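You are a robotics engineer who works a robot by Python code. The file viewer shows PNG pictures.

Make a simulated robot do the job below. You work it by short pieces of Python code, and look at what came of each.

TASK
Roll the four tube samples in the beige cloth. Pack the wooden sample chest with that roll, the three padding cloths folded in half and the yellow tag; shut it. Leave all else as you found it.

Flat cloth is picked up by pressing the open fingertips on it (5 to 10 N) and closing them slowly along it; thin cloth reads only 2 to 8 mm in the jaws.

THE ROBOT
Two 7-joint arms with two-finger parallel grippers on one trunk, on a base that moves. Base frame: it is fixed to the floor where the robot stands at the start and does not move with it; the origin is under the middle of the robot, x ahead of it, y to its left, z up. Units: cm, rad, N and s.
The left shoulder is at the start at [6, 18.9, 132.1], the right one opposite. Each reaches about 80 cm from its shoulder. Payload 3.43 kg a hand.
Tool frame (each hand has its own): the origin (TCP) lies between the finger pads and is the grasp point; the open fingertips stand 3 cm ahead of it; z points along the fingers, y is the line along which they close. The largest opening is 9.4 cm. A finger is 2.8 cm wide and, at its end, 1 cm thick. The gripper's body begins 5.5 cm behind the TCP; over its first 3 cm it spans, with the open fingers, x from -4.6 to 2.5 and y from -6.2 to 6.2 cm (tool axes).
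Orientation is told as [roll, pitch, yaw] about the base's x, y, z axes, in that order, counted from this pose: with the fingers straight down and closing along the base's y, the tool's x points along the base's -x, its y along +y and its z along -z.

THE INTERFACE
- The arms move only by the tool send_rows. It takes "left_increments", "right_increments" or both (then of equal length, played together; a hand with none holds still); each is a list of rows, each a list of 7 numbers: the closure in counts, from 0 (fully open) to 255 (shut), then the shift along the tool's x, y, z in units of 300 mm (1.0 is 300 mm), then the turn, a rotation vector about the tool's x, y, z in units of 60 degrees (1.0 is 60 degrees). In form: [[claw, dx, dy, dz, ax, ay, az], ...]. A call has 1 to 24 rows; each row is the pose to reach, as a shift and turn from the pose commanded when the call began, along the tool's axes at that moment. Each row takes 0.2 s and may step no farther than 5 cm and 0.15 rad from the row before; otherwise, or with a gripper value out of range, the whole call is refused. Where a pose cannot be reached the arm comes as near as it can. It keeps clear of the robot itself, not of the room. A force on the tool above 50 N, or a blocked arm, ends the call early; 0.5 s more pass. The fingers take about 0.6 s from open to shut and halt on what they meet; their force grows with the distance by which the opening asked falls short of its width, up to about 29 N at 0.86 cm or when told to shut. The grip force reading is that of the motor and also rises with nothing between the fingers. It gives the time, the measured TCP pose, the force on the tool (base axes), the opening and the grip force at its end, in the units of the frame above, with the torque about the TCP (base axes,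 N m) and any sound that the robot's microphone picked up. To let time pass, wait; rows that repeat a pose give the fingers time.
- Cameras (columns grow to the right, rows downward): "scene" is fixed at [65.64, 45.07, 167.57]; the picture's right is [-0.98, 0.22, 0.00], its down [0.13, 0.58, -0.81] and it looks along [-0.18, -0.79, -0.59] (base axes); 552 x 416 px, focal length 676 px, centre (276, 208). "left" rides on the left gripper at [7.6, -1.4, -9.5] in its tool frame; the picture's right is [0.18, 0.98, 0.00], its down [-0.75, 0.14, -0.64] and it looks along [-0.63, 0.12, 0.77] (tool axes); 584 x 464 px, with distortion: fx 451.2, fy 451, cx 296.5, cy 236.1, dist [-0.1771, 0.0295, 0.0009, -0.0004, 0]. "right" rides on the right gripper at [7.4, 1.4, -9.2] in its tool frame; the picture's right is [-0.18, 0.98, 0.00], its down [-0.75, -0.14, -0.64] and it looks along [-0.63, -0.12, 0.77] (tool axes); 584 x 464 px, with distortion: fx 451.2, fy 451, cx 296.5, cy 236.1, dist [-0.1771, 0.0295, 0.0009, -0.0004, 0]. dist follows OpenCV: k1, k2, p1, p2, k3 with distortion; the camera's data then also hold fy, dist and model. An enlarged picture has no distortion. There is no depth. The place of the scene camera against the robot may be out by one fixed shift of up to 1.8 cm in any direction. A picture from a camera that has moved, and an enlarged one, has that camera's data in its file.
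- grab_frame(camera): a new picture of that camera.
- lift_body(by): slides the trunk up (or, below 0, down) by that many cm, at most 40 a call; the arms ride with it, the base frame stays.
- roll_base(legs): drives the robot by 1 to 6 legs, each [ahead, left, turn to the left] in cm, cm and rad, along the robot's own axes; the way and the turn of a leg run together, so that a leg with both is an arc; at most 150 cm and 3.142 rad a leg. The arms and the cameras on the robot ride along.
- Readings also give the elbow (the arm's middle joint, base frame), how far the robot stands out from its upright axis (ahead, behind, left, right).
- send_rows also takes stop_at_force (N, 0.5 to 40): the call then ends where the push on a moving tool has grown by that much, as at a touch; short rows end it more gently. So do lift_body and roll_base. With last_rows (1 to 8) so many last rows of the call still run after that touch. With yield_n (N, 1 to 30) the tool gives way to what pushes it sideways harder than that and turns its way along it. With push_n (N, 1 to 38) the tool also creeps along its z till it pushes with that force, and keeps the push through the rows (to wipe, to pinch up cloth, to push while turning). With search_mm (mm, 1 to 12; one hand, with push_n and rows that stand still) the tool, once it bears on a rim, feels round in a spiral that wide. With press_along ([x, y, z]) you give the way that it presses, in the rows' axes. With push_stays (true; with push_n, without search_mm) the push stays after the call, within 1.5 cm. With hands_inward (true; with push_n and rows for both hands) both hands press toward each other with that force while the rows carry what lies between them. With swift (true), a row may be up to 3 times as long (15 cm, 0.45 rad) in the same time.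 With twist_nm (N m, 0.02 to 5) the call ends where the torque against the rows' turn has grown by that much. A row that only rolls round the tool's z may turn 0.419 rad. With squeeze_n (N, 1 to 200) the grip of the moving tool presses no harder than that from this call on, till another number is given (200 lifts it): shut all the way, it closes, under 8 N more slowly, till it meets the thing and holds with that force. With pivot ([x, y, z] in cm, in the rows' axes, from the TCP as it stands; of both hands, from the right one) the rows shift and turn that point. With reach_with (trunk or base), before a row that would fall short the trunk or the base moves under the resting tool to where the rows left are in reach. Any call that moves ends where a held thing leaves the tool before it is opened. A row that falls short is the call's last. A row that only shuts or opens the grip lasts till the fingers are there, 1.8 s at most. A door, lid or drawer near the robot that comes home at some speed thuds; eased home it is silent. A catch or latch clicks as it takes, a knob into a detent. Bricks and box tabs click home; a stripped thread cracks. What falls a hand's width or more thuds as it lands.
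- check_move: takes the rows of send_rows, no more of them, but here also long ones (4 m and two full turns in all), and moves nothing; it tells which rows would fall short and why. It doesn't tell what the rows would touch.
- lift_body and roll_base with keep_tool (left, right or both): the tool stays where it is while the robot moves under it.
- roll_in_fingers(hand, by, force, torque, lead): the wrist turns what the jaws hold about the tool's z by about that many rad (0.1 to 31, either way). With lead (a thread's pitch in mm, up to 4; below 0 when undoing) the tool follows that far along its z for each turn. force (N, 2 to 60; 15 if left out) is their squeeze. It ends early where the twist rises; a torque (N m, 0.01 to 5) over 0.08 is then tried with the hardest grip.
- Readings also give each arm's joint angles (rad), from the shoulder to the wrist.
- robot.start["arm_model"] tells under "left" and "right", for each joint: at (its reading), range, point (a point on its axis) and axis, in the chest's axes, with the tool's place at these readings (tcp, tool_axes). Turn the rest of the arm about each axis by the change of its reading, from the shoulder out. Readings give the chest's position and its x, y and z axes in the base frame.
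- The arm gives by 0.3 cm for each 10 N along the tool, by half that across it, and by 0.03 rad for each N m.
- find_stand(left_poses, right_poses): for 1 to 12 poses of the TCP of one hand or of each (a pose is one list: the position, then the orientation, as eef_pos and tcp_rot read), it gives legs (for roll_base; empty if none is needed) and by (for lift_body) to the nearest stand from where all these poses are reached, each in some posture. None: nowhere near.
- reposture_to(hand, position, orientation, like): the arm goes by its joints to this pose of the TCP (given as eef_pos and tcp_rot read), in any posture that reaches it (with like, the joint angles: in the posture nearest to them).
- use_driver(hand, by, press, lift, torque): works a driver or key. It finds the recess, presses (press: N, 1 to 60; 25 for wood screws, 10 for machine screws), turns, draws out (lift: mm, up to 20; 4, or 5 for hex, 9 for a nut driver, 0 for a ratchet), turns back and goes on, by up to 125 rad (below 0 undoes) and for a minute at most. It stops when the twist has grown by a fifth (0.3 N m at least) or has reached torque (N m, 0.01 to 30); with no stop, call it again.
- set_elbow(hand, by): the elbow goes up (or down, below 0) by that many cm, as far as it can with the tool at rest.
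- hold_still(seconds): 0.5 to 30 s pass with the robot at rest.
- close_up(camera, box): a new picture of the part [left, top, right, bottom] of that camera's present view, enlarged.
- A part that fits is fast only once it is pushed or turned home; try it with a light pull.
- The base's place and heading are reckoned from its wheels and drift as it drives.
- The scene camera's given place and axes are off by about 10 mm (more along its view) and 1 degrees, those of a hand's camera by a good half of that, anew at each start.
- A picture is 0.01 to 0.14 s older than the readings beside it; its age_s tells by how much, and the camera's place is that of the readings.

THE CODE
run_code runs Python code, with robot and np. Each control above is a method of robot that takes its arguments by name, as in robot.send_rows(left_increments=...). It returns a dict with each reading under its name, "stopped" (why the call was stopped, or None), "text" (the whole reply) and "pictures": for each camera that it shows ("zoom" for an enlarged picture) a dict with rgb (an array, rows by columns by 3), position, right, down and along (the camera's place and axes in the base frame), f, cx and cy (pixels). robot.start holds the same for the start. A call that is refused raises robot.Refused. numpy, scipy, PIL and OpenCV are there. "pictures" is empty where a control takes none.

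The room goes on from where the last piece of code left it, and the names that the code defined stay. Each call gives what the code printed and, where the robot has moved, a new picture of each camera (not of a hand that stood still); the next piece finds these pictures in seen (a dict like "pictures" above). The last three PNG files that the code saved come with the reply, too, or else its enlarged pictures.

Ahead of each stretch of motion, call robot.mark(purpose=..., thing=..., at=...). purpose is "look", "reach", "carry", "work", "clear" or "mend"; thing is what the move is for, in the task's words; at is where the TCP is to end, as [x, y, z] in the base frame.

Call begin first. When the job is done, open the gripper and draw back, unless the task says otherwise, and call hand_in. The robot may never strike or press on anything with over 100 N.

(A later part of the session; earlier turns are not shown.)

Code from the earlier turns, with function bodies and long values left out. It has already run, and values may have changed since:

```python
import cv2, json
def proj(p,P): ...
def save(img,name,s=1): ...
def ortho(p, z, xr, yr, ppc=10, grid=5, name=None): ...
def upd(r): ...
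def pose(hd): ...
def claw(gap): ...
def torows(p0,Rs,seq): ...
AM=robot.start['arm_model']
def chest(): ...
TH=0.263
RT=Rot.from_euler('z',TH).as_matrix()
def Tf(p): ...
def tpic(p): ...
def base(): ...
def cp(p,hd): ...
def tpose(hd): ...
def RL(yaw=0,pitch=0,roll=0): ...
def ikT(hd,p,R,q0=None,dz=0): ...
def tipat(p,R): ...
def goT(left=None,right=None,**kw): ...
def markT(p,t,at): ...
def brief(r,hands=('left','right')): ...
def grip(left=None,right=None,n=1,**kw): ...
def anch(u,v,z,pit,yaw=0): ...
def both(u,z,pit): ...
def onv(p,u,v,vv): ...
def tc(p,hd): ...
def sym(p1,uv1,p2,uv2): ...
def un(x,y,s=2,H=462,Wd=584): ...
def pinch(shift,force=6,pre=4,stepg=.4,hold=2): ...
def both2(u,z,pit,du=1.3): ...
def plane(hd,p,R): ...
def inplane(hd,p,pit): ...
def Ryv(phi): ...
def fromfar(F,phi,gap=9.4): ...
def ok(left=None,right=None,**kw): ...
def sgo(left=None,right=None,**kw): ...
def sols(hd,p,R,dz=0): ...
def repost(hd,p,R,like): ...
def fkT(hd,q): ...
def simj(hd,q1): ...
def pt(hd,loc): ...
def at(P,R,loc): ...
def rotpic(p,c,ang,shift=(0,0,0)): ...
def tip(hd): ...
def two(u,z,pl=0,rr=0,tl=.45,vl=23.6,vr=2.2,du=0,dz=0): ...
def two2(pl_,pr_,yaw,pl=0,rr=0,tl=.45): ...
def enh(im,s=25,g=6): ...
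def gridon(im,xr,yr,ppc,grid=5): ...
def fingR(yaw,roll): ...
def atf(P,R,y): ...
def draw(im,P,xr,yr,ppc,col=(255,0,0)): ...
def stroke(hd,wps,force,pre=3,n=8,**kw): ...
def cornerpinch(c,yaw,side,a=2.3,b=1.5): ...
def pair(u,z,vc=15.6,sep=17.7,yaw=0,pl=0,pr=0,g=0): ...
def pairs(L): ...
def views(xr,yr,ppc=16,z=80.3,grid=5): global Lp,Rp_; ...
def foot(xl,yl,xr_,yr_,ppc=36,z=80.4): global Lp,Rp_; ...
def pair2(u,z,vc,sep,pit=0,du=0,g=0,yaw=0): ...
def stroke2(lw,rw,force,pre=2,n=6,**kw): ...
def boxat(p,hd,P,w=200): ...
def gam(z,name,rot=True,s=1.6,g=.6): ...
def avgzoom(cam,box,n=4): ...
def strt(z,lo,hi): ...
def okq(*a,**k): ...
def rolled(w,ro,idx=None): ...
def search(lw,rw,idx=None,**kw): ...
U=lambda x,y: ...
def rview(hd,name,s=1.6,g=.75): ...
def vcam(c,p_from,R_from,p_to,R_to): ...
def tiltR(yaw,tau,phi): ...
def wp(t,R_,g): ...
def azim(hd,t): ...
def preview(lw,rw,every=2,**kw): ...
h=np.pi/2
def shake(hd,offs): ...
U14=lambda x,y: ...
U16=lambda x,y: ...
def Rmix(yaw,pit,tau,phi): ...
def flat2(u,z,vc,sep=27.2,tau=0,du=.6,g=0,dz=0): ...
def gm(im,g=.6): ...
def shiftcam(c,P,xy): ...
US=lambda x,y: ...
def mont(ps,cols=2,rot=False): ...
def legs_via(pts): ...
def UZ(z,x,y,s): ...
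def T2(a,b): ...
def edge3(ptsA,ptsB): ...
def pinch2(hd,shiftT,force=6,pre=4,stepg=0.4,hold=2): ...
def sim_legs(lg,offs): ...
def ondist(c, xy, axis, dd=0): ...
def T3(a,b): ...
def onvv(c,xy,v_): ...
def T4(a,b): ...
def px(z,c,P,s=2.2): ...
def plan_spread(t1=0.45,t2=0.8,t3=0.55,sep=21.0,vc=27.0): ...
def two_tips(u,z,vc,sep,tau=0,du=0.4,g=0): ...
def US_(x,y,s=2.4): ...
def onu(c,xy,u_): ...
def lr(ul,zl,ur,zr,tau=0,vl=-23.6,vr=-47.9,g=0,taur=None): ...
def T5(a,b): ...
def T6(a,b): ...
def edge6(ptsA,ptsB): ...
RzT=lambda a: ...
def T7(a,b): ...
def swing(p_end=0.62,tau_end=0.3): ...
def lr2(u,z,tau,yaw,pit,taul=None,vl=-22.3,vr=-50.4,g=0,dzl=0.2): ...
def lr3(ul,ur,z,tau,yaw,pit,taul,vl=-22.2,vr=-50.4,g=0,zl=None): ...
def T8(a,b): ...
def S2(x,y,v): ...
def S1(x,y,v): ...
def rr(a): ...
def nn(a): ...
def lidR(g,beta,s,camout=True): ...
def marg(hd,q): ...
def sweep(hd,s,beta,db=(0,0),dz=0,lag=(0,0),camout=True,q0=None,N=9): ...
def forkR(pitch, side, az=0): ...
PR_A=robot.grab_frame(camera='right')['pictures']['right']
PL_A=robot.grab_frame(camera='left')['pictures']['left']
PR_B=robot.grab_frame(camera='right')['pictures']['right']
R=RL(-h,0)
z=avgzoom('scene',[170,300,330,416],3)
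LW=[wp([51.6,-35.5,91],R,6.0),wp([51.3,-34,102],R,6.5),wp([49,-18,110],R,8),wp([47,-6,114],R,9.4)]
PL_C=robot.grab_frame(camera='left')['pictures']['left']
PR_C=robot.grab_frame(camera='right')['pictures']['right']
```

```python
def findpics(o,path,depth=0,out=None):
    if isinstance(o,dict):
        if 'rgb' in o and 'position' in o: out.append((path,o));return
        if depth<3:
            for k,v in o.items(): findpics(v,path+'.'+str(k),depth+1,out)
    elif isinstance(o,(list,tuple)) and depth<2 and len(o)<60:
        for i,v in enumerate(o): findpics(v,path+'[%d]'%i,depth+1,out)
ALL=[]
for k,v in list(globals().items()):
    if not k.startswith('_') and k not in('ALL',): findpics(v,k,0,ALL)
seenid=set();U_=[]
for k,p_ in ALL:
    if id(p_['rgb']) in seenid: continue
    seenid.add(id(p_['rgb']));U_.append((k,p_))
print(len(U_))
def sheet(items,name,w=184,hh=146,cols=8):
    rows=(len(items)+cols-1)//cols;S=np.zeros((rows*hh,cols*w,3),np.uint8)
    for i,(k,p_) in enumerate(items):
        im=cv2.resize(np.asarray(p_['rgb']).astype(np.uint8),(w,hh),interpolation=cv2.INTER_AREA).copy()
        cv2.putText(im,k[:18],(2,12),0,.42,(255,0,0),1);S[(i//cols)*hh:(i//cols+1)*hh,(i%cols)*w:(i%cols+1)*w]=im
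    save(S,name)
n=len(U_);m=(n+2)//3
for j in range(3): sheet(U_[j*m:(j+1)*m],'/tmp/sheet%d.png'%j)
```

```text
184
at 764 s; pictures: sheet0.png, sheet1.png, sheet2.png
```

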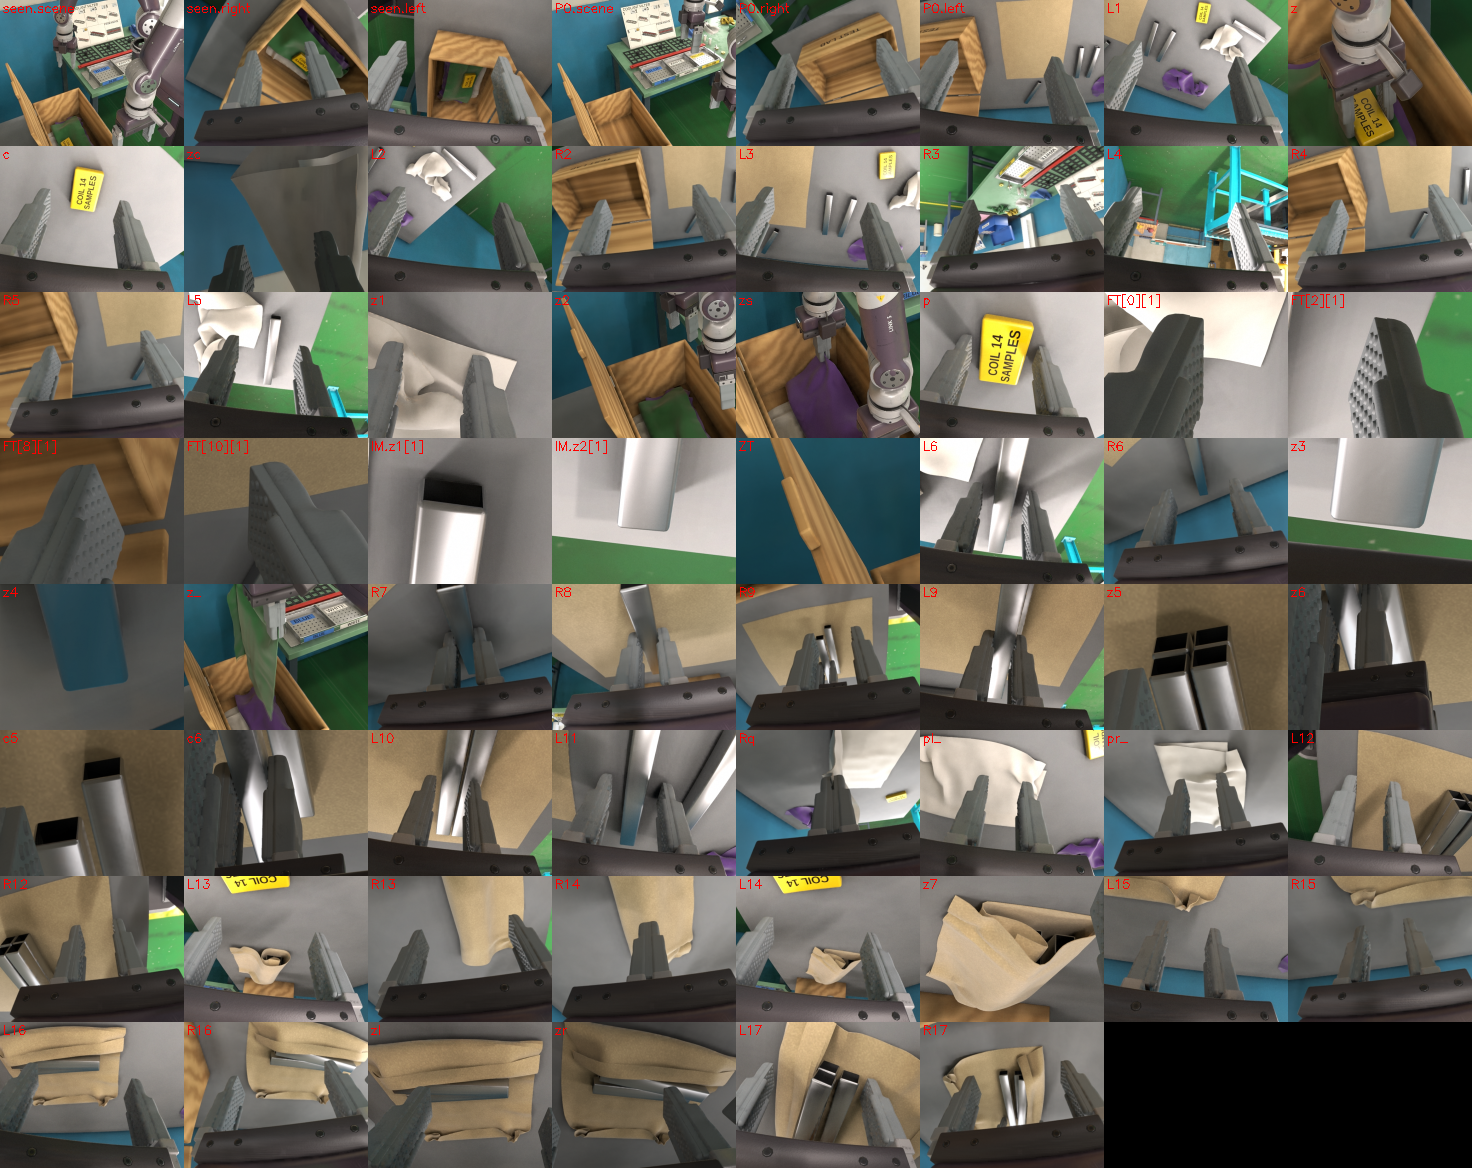

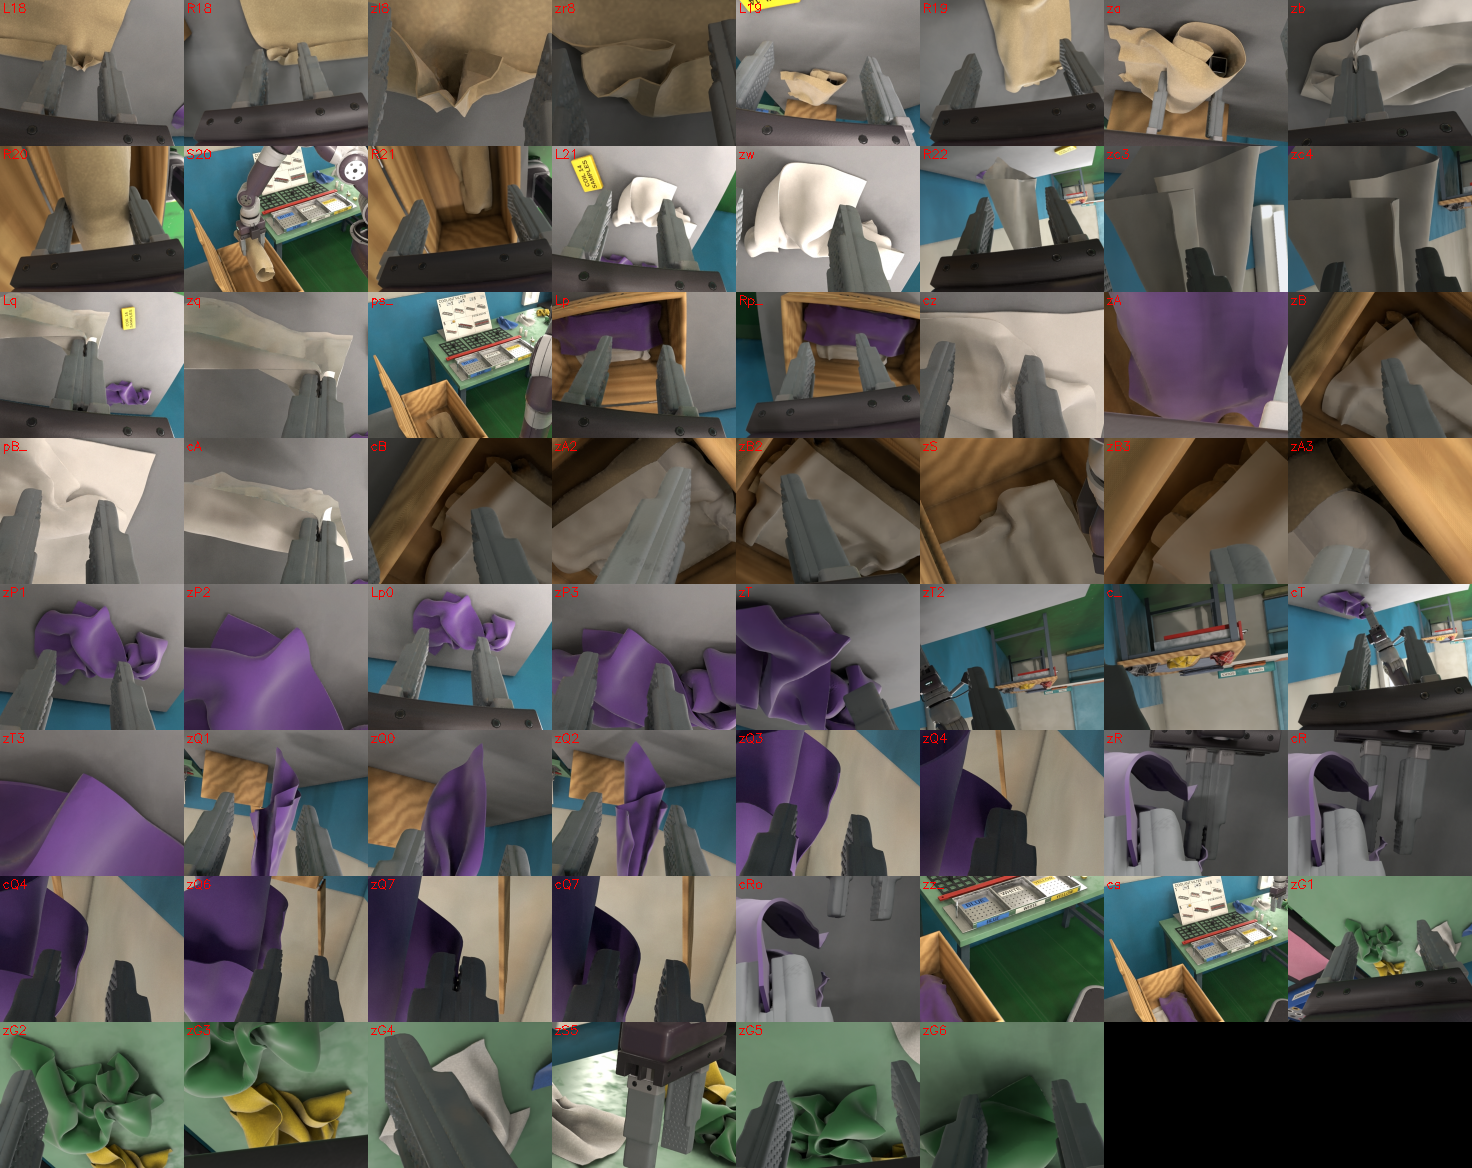

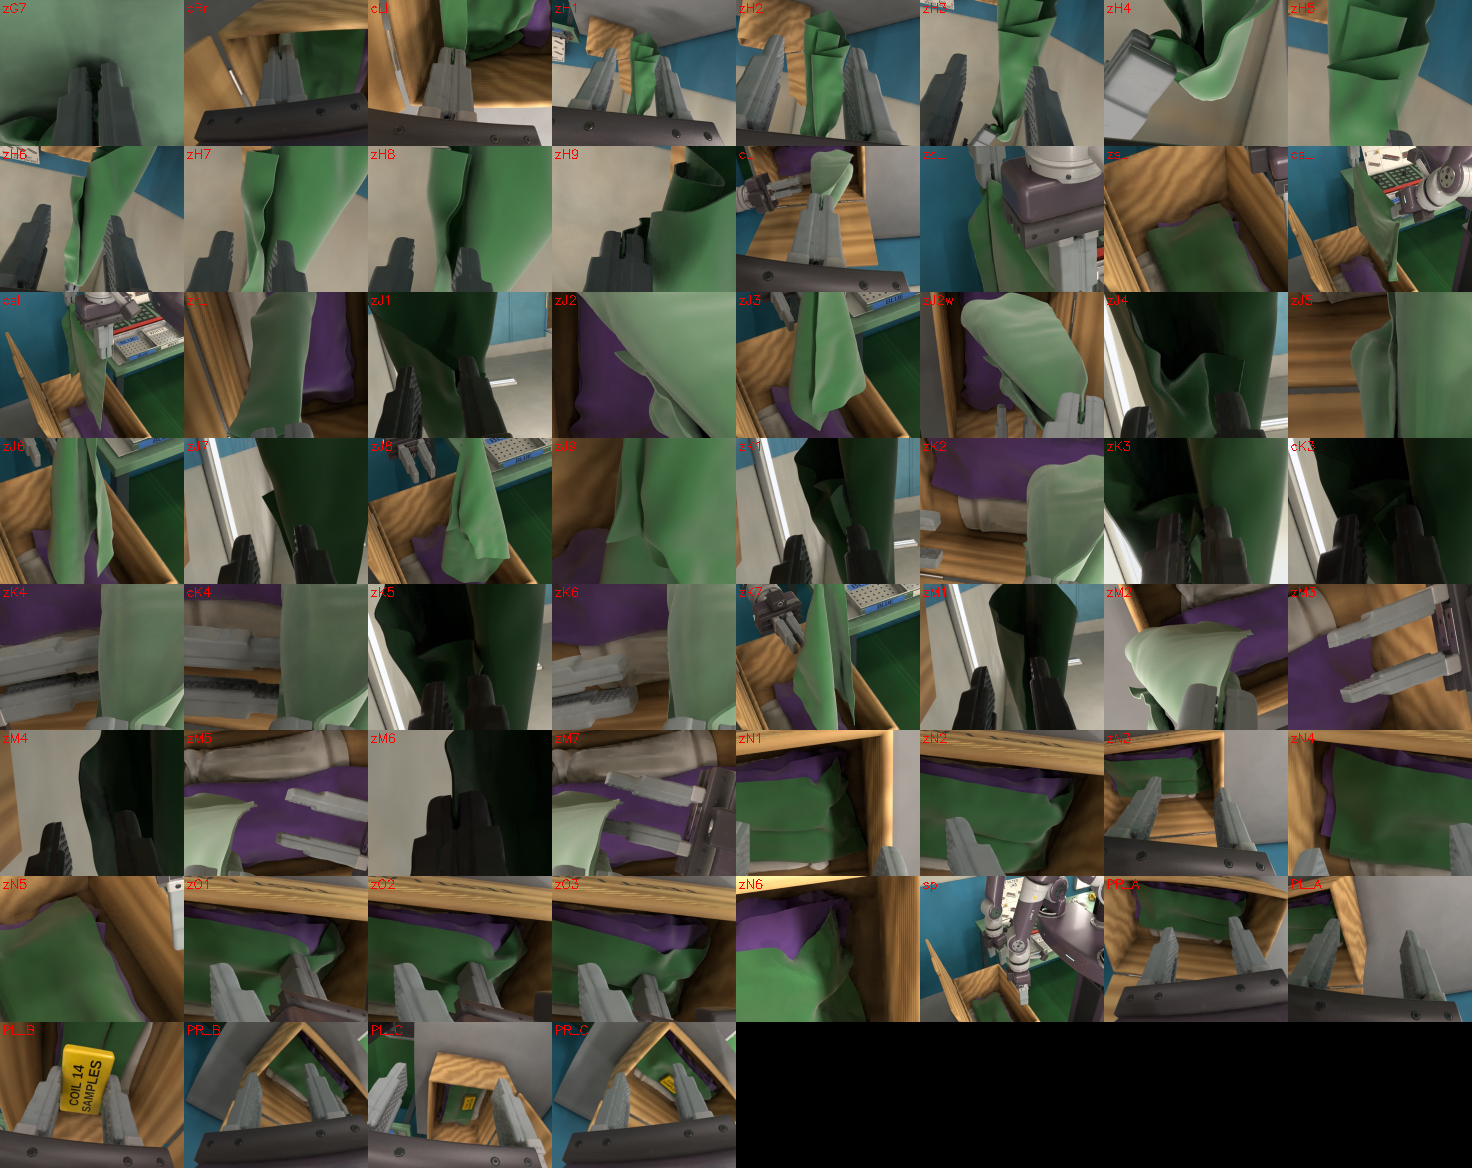

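```python
d_=dict(U_)
gam(d_['c_'],'/tmp/a.png',s=2,g=.8)
save(np.hstack([gm(np.asarray(d_[k]['rgb']),.8)[:416,:552] for k in ('zG2','zG3','zP1')]),'/tmp/b.png')
save(np.hstack([gm(np.asarray(d_[k]['rgb']),.8)[::-1,::-1] for k in ('L4','R3','zG1')]),'/tmp/c.png')
```

```text
Traceback (most recent call last):
  File "code357", line 4, in <module>
    save(np.hstack([gm(np.asarray(d_[k]['rgb']),.8)[::-1,::-1] for k in ('L4','R3','zG1')]),'/tmp/c.png')
         ~~~~~~~~~^^^^^^^^^^^^^^^^^^^^^^^^^^^^^^^^^^^^^^^^^^^^^^^^^^^^^^^^^^^^^^^^^^^^^^^^^
ValueError: all the input array dimensions except for the concatenation axis must match exactly, but along dimension 0, the array at index 0 has size 464 and the array at index 2 has size 462
at 764 s; pictures: a.png, b.png
```

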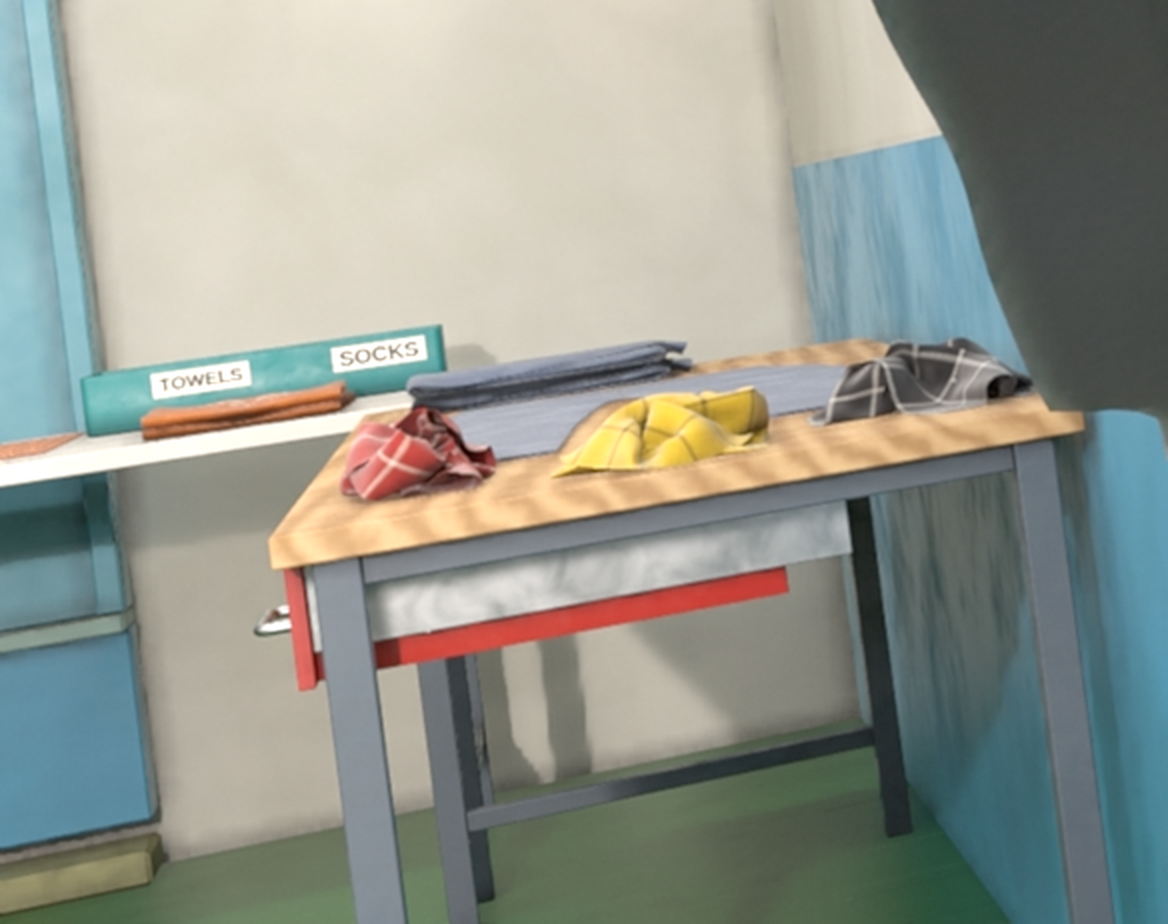

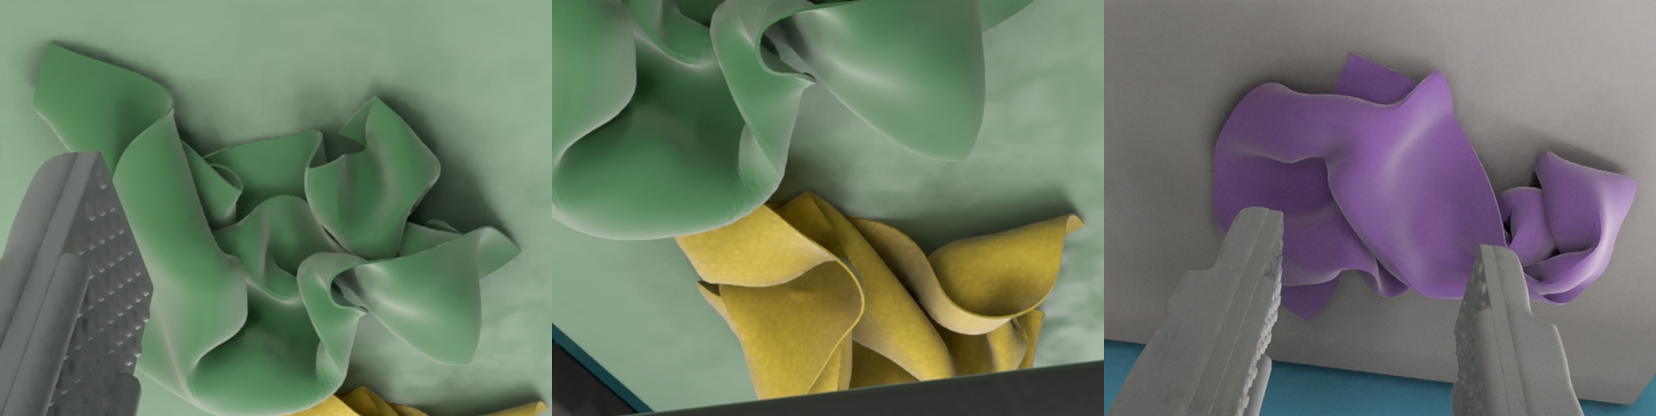

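```python
ims=[gm(ortho(cp(p_,hd),97,(38,70),(-58,-14),16,2),.7) for p_,hd in ((PR_A,'right'),(PR_C,'right'),(PL_C,'left'),(PL_A,'left'))]
save(np.vstack([np.hstack(ims[:2]),np.hstack(ims[2:])]),'/tmp/o.png')
z=avgzoom('left',[400,170,584,400],4);ZLH=z;gam(z,'/tmp/a.png',s=1.8,g=.8)
z=avgzoom('right',[90,200,230,350],4);ZRH=z;gam(z,'/tmp/b.png',s=1.8,g=.7)
```

```text
at 764 s; pictures: o.png, a.png, b.png
```

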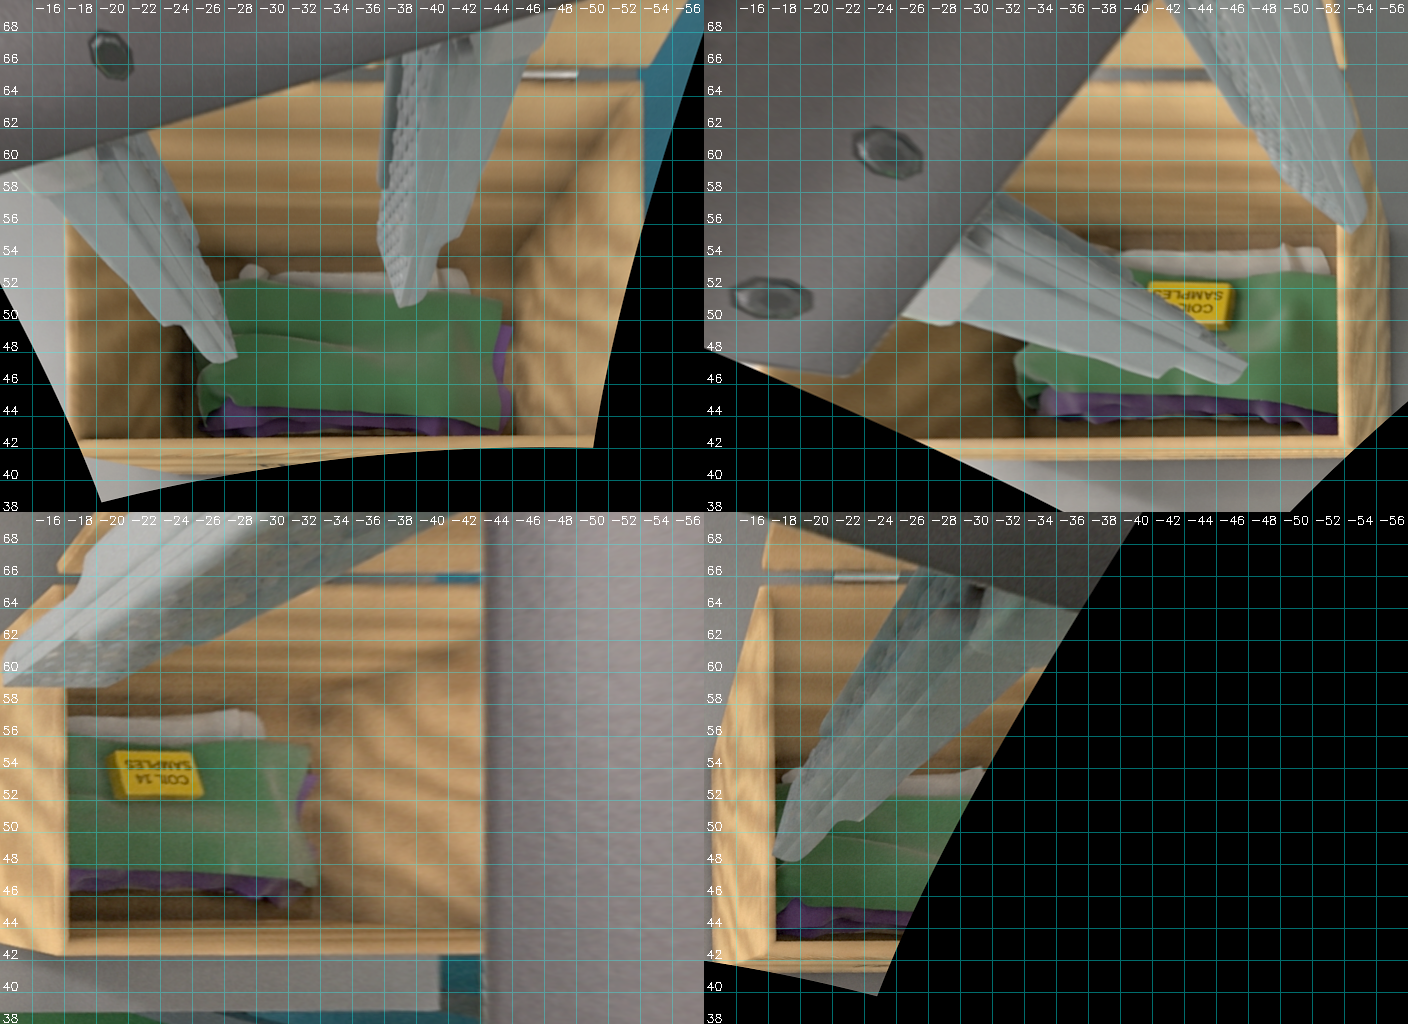

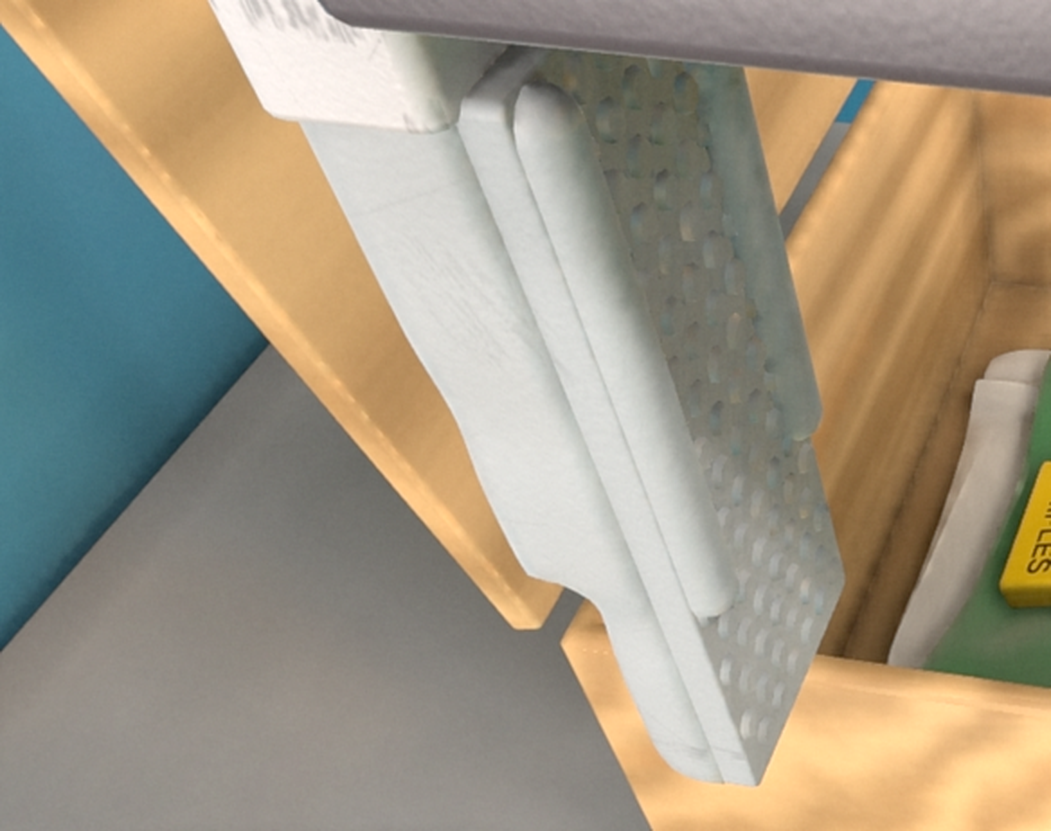

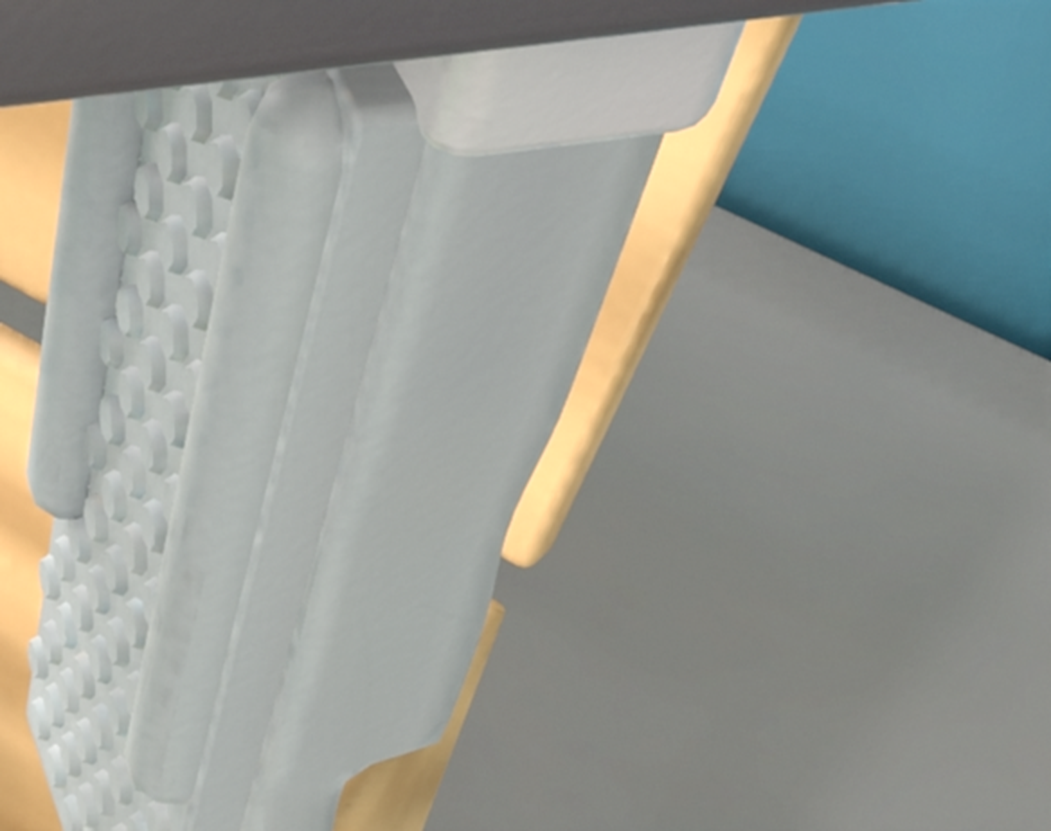

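```python
HG=np.array([65.35,-36.15,97.05]);LT=25.8
def forkwp(adeg,pdeg,g,D=None,off=(0,0,0),H=None):
    H=HG if H is None else H
    a=np.radians(adeg);p=np.radians(pdeg);de=p-(h-a);R=forkR(p,-1)
    zf=R[:,2];yb=np.array([np.cos(p),0,np.sin(p)])
    if D is None: D=np.interp(np.degrees(de),[-35,0,40],[1.45,1.9,3.0])
    F=H+(LT-D)*rr(a) if de>=0 else H+LT*rr(a)+D*zf
    return wp(F+g/2*yb+np.array(off,float),R,g)
def testarc(du,dz,p0,p1):
    off=(-du,0,-dz);ws=[wp(np.array([56,-44,124])+off,forkR(np.radians(p0),-1,-.2),4)]
    for a in np.linspace(105,-3,13): ws.append(forkwp(a,np.interp(a,[0,90,105],[p1,p0,p0]),3,off=off))
    p_,R_=pose('right');seq=[(RT@w[0],RT@w[1],claw(w[2])) for w in ws]
    t=robot.check_move(right_increments=torows(p_,R_,seq))['text']
    q=None;qs=[]
    for w in ws:
        q,e=ikT('right',w[0],w[1],q);qs.append(np.r_[q,e])
    return t,np.array(qs)
for du,dz,p0,p1 in ((-8,0,25,50),(-11,0,25,50),(-14,0,30,55),(-8,7,20,50),(-11,7,25,55),(-14,7,25,55)):
    t,qs=testarc(du,dz,p0,p1);print(du,dz,p0,p1,t[:420]);print('   ',qs[1].round(2),qs[-1].round(2))
```

```text
-8 0 25 50 right hand would fall short: row 13, 14 (row 13: the arm would meet the robot's body; short by 2.4 cm and 0.017 rad; another posture of the arm reaches the last pose; with reach_with the robot looks for a place from which the rows are in reach)
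    [ 0.    0.79  0.11  1.19  0.    0.62 -1.58  0.  ] [ 0.02  0.7   1.27  1.73 -0.02 -1.43 -1.58  0.  ]
-11 0 25 50 every row is in reach
    [ 0.    0.94  0.04  1.    0.    0.73 -1.58  0.  ] [ 0.02  0.56  1.39  1.57 -0.02 -1.25 -1.58  0.  ]
-14 0 30 55 every row is in reach
    [ 0.    1.    0.02  0.92  0.    0.67 -1.58  0.  ] [ 0.02  0.81  1.1   1.68 -0.01 -1.41 -1.58  0.  ]
-8 7 20 50 every row is in reach
    [ 0.    0.96  0.1   1.09  0.    0.64 -1.58  0.  ] [ 0.02  1.01  1.25  1.45 -0.02 -1.43 -1.58  0.  ]
-11 7 25 55 every row is in reach
    [ 0.    1.02  0.09  1.02  0.    0.58 -1.58  0.  ] [ 0.02  1.12  1.1   1.46 -0.02 -1.5  -1.58  0.  ]
-14 7 25 55 every row is in reach
    [ 0.    1.2  -0.01  0.79  0.    0.73 -1.58  0.  ] [ 0.02  1.06  1.14  1.37 -0.01 -1.38 -1.58  0.  ]
at 764 s; pictures: scene
```

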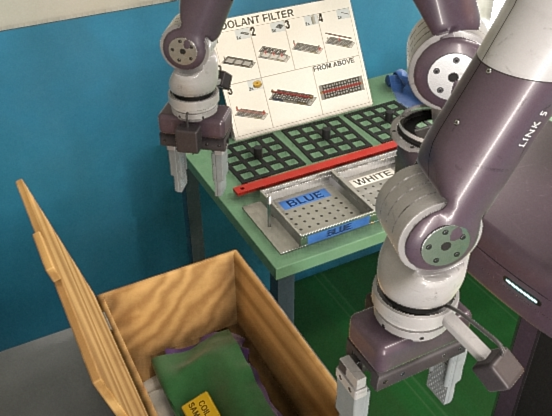

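```python
P0_,P1_=27,50
e0=forkwp(105,P0_,2.8);Rf=e0[1]
pre=(e0[0]-4.5*Rf[:,2],Rf,5.0)
markT('reach','the lid of the wooden sample chest',pre[0])
r=upd(robot.roll_base(legs=[[-14,0,0]]));brief(r);print(Tf(np.array([*base()[:2],0])),base()[2]-TH)
sh=Tf(chest()[1]@np.array(AM['right']['point'][1])+chest()[0]);print('right shoulder',sh.round(2),'pre',pre[0].round(1))
RW=[(np.array([52,-43,125.]),forkR(np.radians(12),-1,-.2),5.0),pre]
preview(None,RW,every=2,blend=8)
```

```text
t 766.4 stopped: None
  left T [ 33.04  -5.9  116.9 ] [ 0.002 -0.001 -1.572] F [0.  0.4 0.5] gap 9.21 g 0.1 q [-0.27  0.18  0.35  2.17  0.01  0.43 -1.3 ]
  right T [ 32.97 -55.21 112.93] [-0.002 -0.002  0.901] F [-0.4  0.  -0.2] gap 5.1 g 0.0 q [ 0.61  0.35  0.43  1.94  0.    0.42 -1.52]
   ['stops so far: 2']
[ -0.626 -17.095   0.   ] -0.0040000000000000036
right shoulder [  5.5  -35.89 133.01] pre [ 69.1 -36.2 126.4]
0 d 48.4 sep 37.7 [-0.27  0.18  0.35  2.17  0.01  0.43 -1.3 ] [ 0.57  0.35  0.41  1.92  0.01  0.44 -1.51]
2 d 45.3 sep 37.6 [-0.27  0.18  0.35  2.17  0.01  0.43 -1.3 ] [ 0.4   0.33  0.35  1.86  0.01  0.52 -1.49]
4 d 43.3 sep 36.1 [-0.27  0.18  0.35  2.17  0.01  0.43 -1.3 ] [ 0.25  0.36  0.27  1.73 -0.    0.63 -1.48]
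6 d 43.1 sep 34.6 [-0.27  0.18  0.35  2.17  0.01  0.43 -1.3 ] [ 0.14  0.46  0.19  1.54 -0.01  0.71 -1.5 ]
8 d 45.1 sep 33.0 [-0.27  0.18  0.35  2.17  0.01  0.43 -1.3 ] [ 0.06  0.64  0.12  1.3  -0.01  0.73 -1.53]
10 d 48.2 sep 31.6 [-0.27  0.18  0.35  2.17  0.01  0.43 -1.3 ] [ 0.02  0.86  0.03  1.03 -0.    0.78 -1.57]
11 d 49.1 sep 31.2 [-0.27  0.18  0.35  2.17  0.01  0.43 -1.3 ] [ 0.01  0.92  0.    0.95  0.    0.8  -1.58]
ok True
at 766 s; pictures: scene, right, left
```

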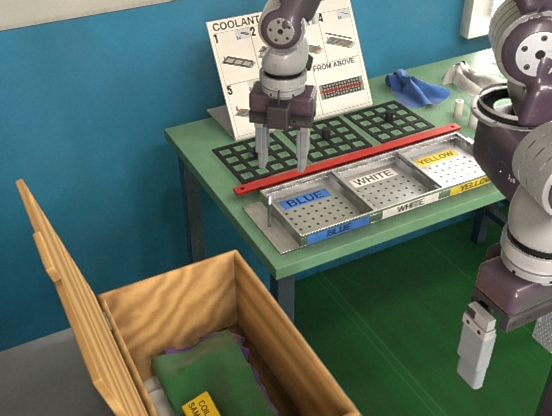

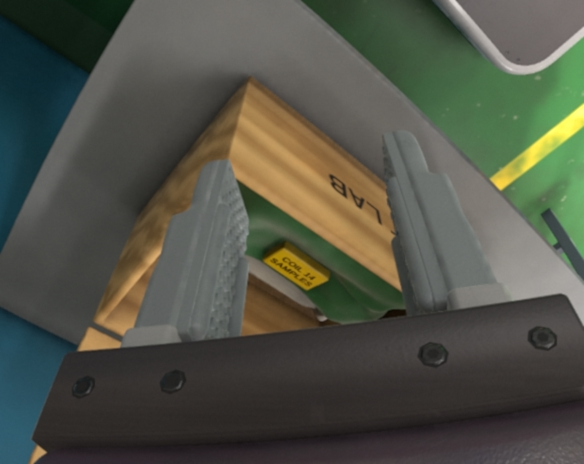

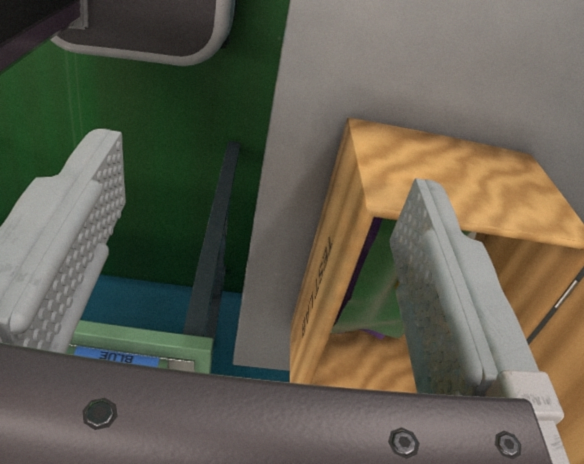

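```python
PR_D=seen['right'];PL_D=seen['left']
save(np.hstack([gm(ortho(cp(p_,hd),97,(38,70),(-58,-14),16,2),.7) for p_,hd in ((PR_D,'right'),(PL_D,'left'))]),'/tmp/o.png')
HG[1]=-35.9
e0=forkwp(105,P0_,2.8);pre=(e0[0]-4.5*Rf[:,2],Rf,5.0);RW[-1]=pre
markT('reach','the lid of the wooden sample chest',pre[0])
r=sgo(None,RW,blend=8)
PR_E=robot.grab_frame(camera='right')['pictures']['right']
def drawlid(p_,hd,adeg,name,H=None,s=1.8):
    H=HG if H is None else H
    c=cp(p_,hd);a=np.radians(adeg);im=cv2.resize(gm(np.asarray(p_['rgb']),.7),None,fx=s,fy=s,interpolation=cv2.INTER_CUBIC)
    def seg(A,B,col):
        xy=proj(c,np.linspace(A,B,14));xy=xy[np.abs(xy).max(1)<900]
        if len(xy)>1: cv2.polylines(im,[np.round((xy+.5)*s-.5).astype(np.int32)],False,col,1,cv2.LINE_AA)
    P=lambda r_,n_,v_: np.array([H[0],v_,H[2]])+r_*rr(a)+n_*nn(a)
    for n_ in (0,1):
        for A,B in (((23.8,-54.2),(23.8,-18.1)),((25.8,-39.65),(25.8,-32.65)),((23.8,-39.65),(25.8,-39.65)),((23.8,-32.65),(25.8,-32.65)),((.5,-18.1),(23.8,-18.1))):
            seg(P(A[0],n_,A[1]),P(B[0],n_,B[1]),(255,0,0) if n_ else (0,0,255))
    f=H[0]-23.85;b=H[0]-.5;zz=H[2]-.05
    for A,B in (((f,-54.2),(f,-18.1)),((f,-18.1),(b,-18.1)),((b,-18.1),(b,-54.2)),((b,-54.2),(f,-54.2))): seg(np.array([*A,zz]),np.array([*B,zz]),(0,255,0))
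    save(im[::-1,::-1],name)
drawlid(PR_E,'right',105,'/tmp/a.png')
z=avgzoom('scene',[0,130,130,290],3);ZS1=z;gam(z,'/tmp/b.png',rot=False,s=1.8,g=.8)
```

```text
t 769.3 stopped: None
  right T [ 69.25 -35.72 126.33] [-0.466  0.004  1.568] F [-0.7  0.1  0.5] gap 5.1 g 0.0 q [-0.    0.9   0.03  0.94 -0.01  0.8  -1.56]
   ['stops so far: 2']
at 769 s; pictures: scene, right, o.png, a.png, b.png
```

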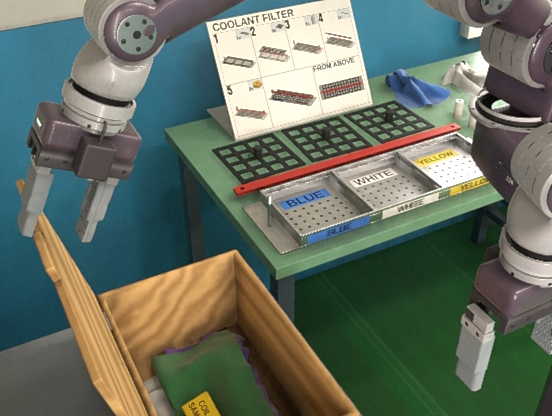

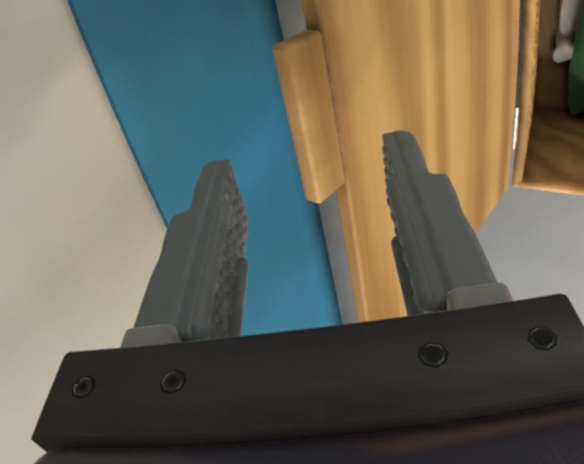

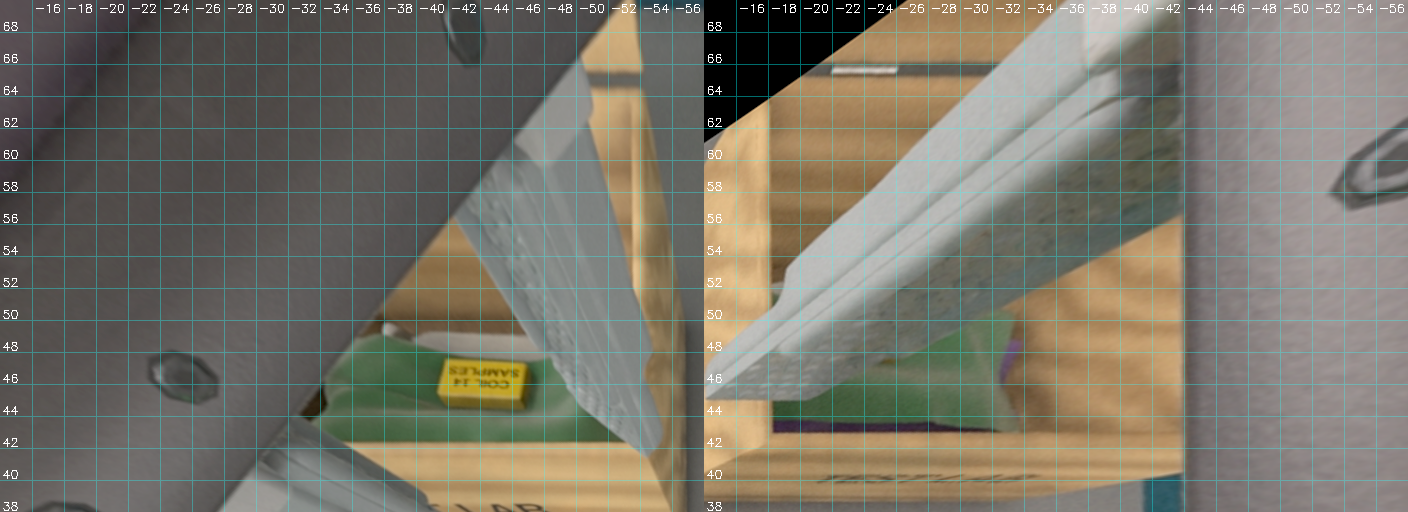

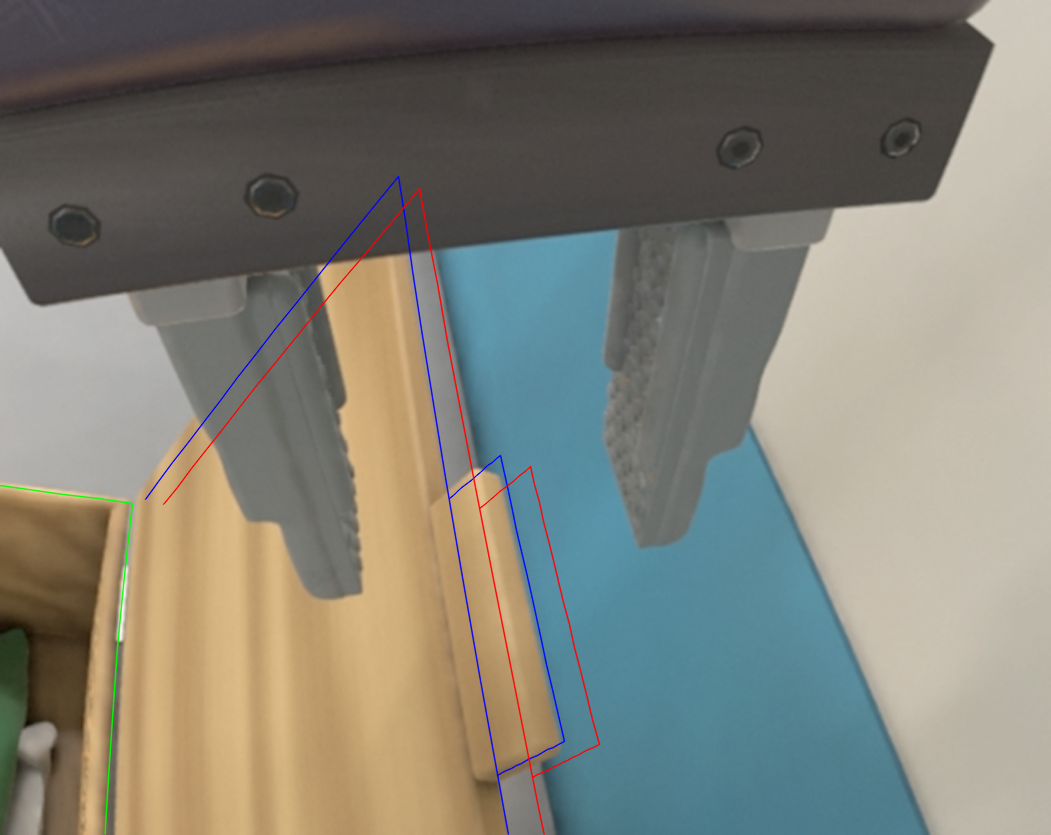

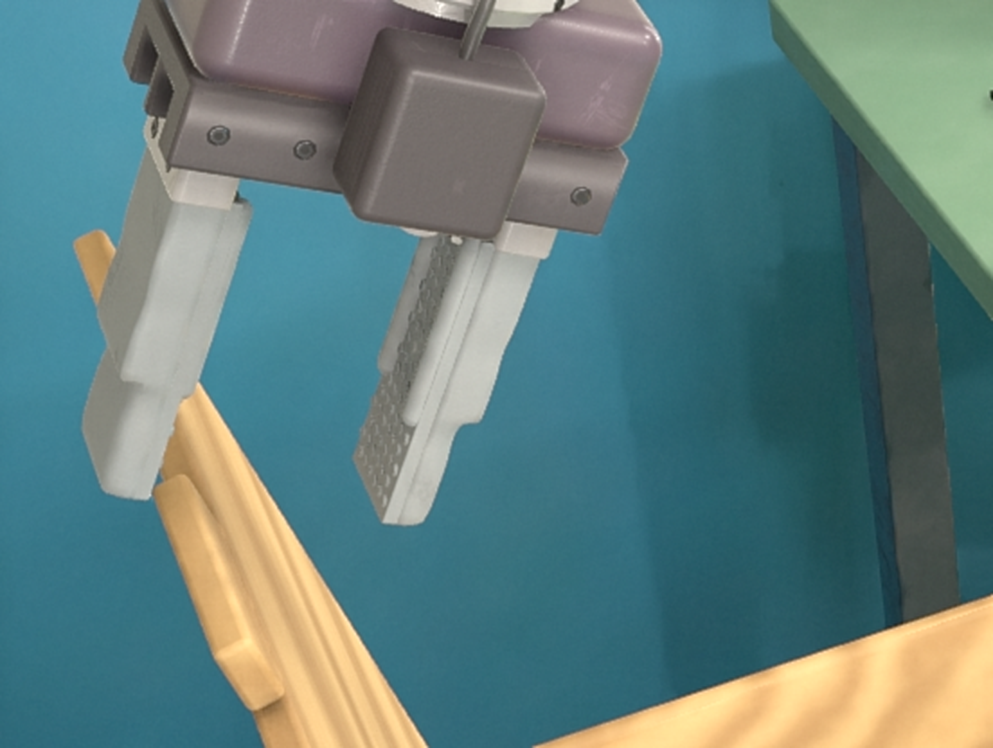

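```python
z=avgzoom('right',[230,10,400,220],4);ZR1=z;gam(z,'/tmp/a.png',s=2,g=.8)
cs=tpic(ZS1)
g_=5.1/2
for loc,xy in (([-1.4,None,3],(385,524)),([1.4,None,3],(353,458)),([-1.4,1,3],(150,498))):
    R_=tpose('right')[1];sg=np.sign(R_[0,1])   # +y toward +u?
    y_=g_*sg*(1 if loc[1] else -1)
    P=pt('right',[loc[0],y_,3]);Q=onvv(cs,US_(*xy,1.8),P[1]);print(P.round(2),Q.round(2),(P-Q).round(2))
```

```text
[ 68.33 -34.34 122.5 ] [ 66.99 -34.34 120.8 ] [1.34 0.   1.7 ]
[ 68.32 -37.14 122.51] [ 67.02 -37.14 120.84] [1.3  0.   1.67]
[ 72.88 -34.34 124.79] [ 71.84 -34.34 123.39] [1.05 0.   1.4 ]
at 769 s; pictures: a.png
```

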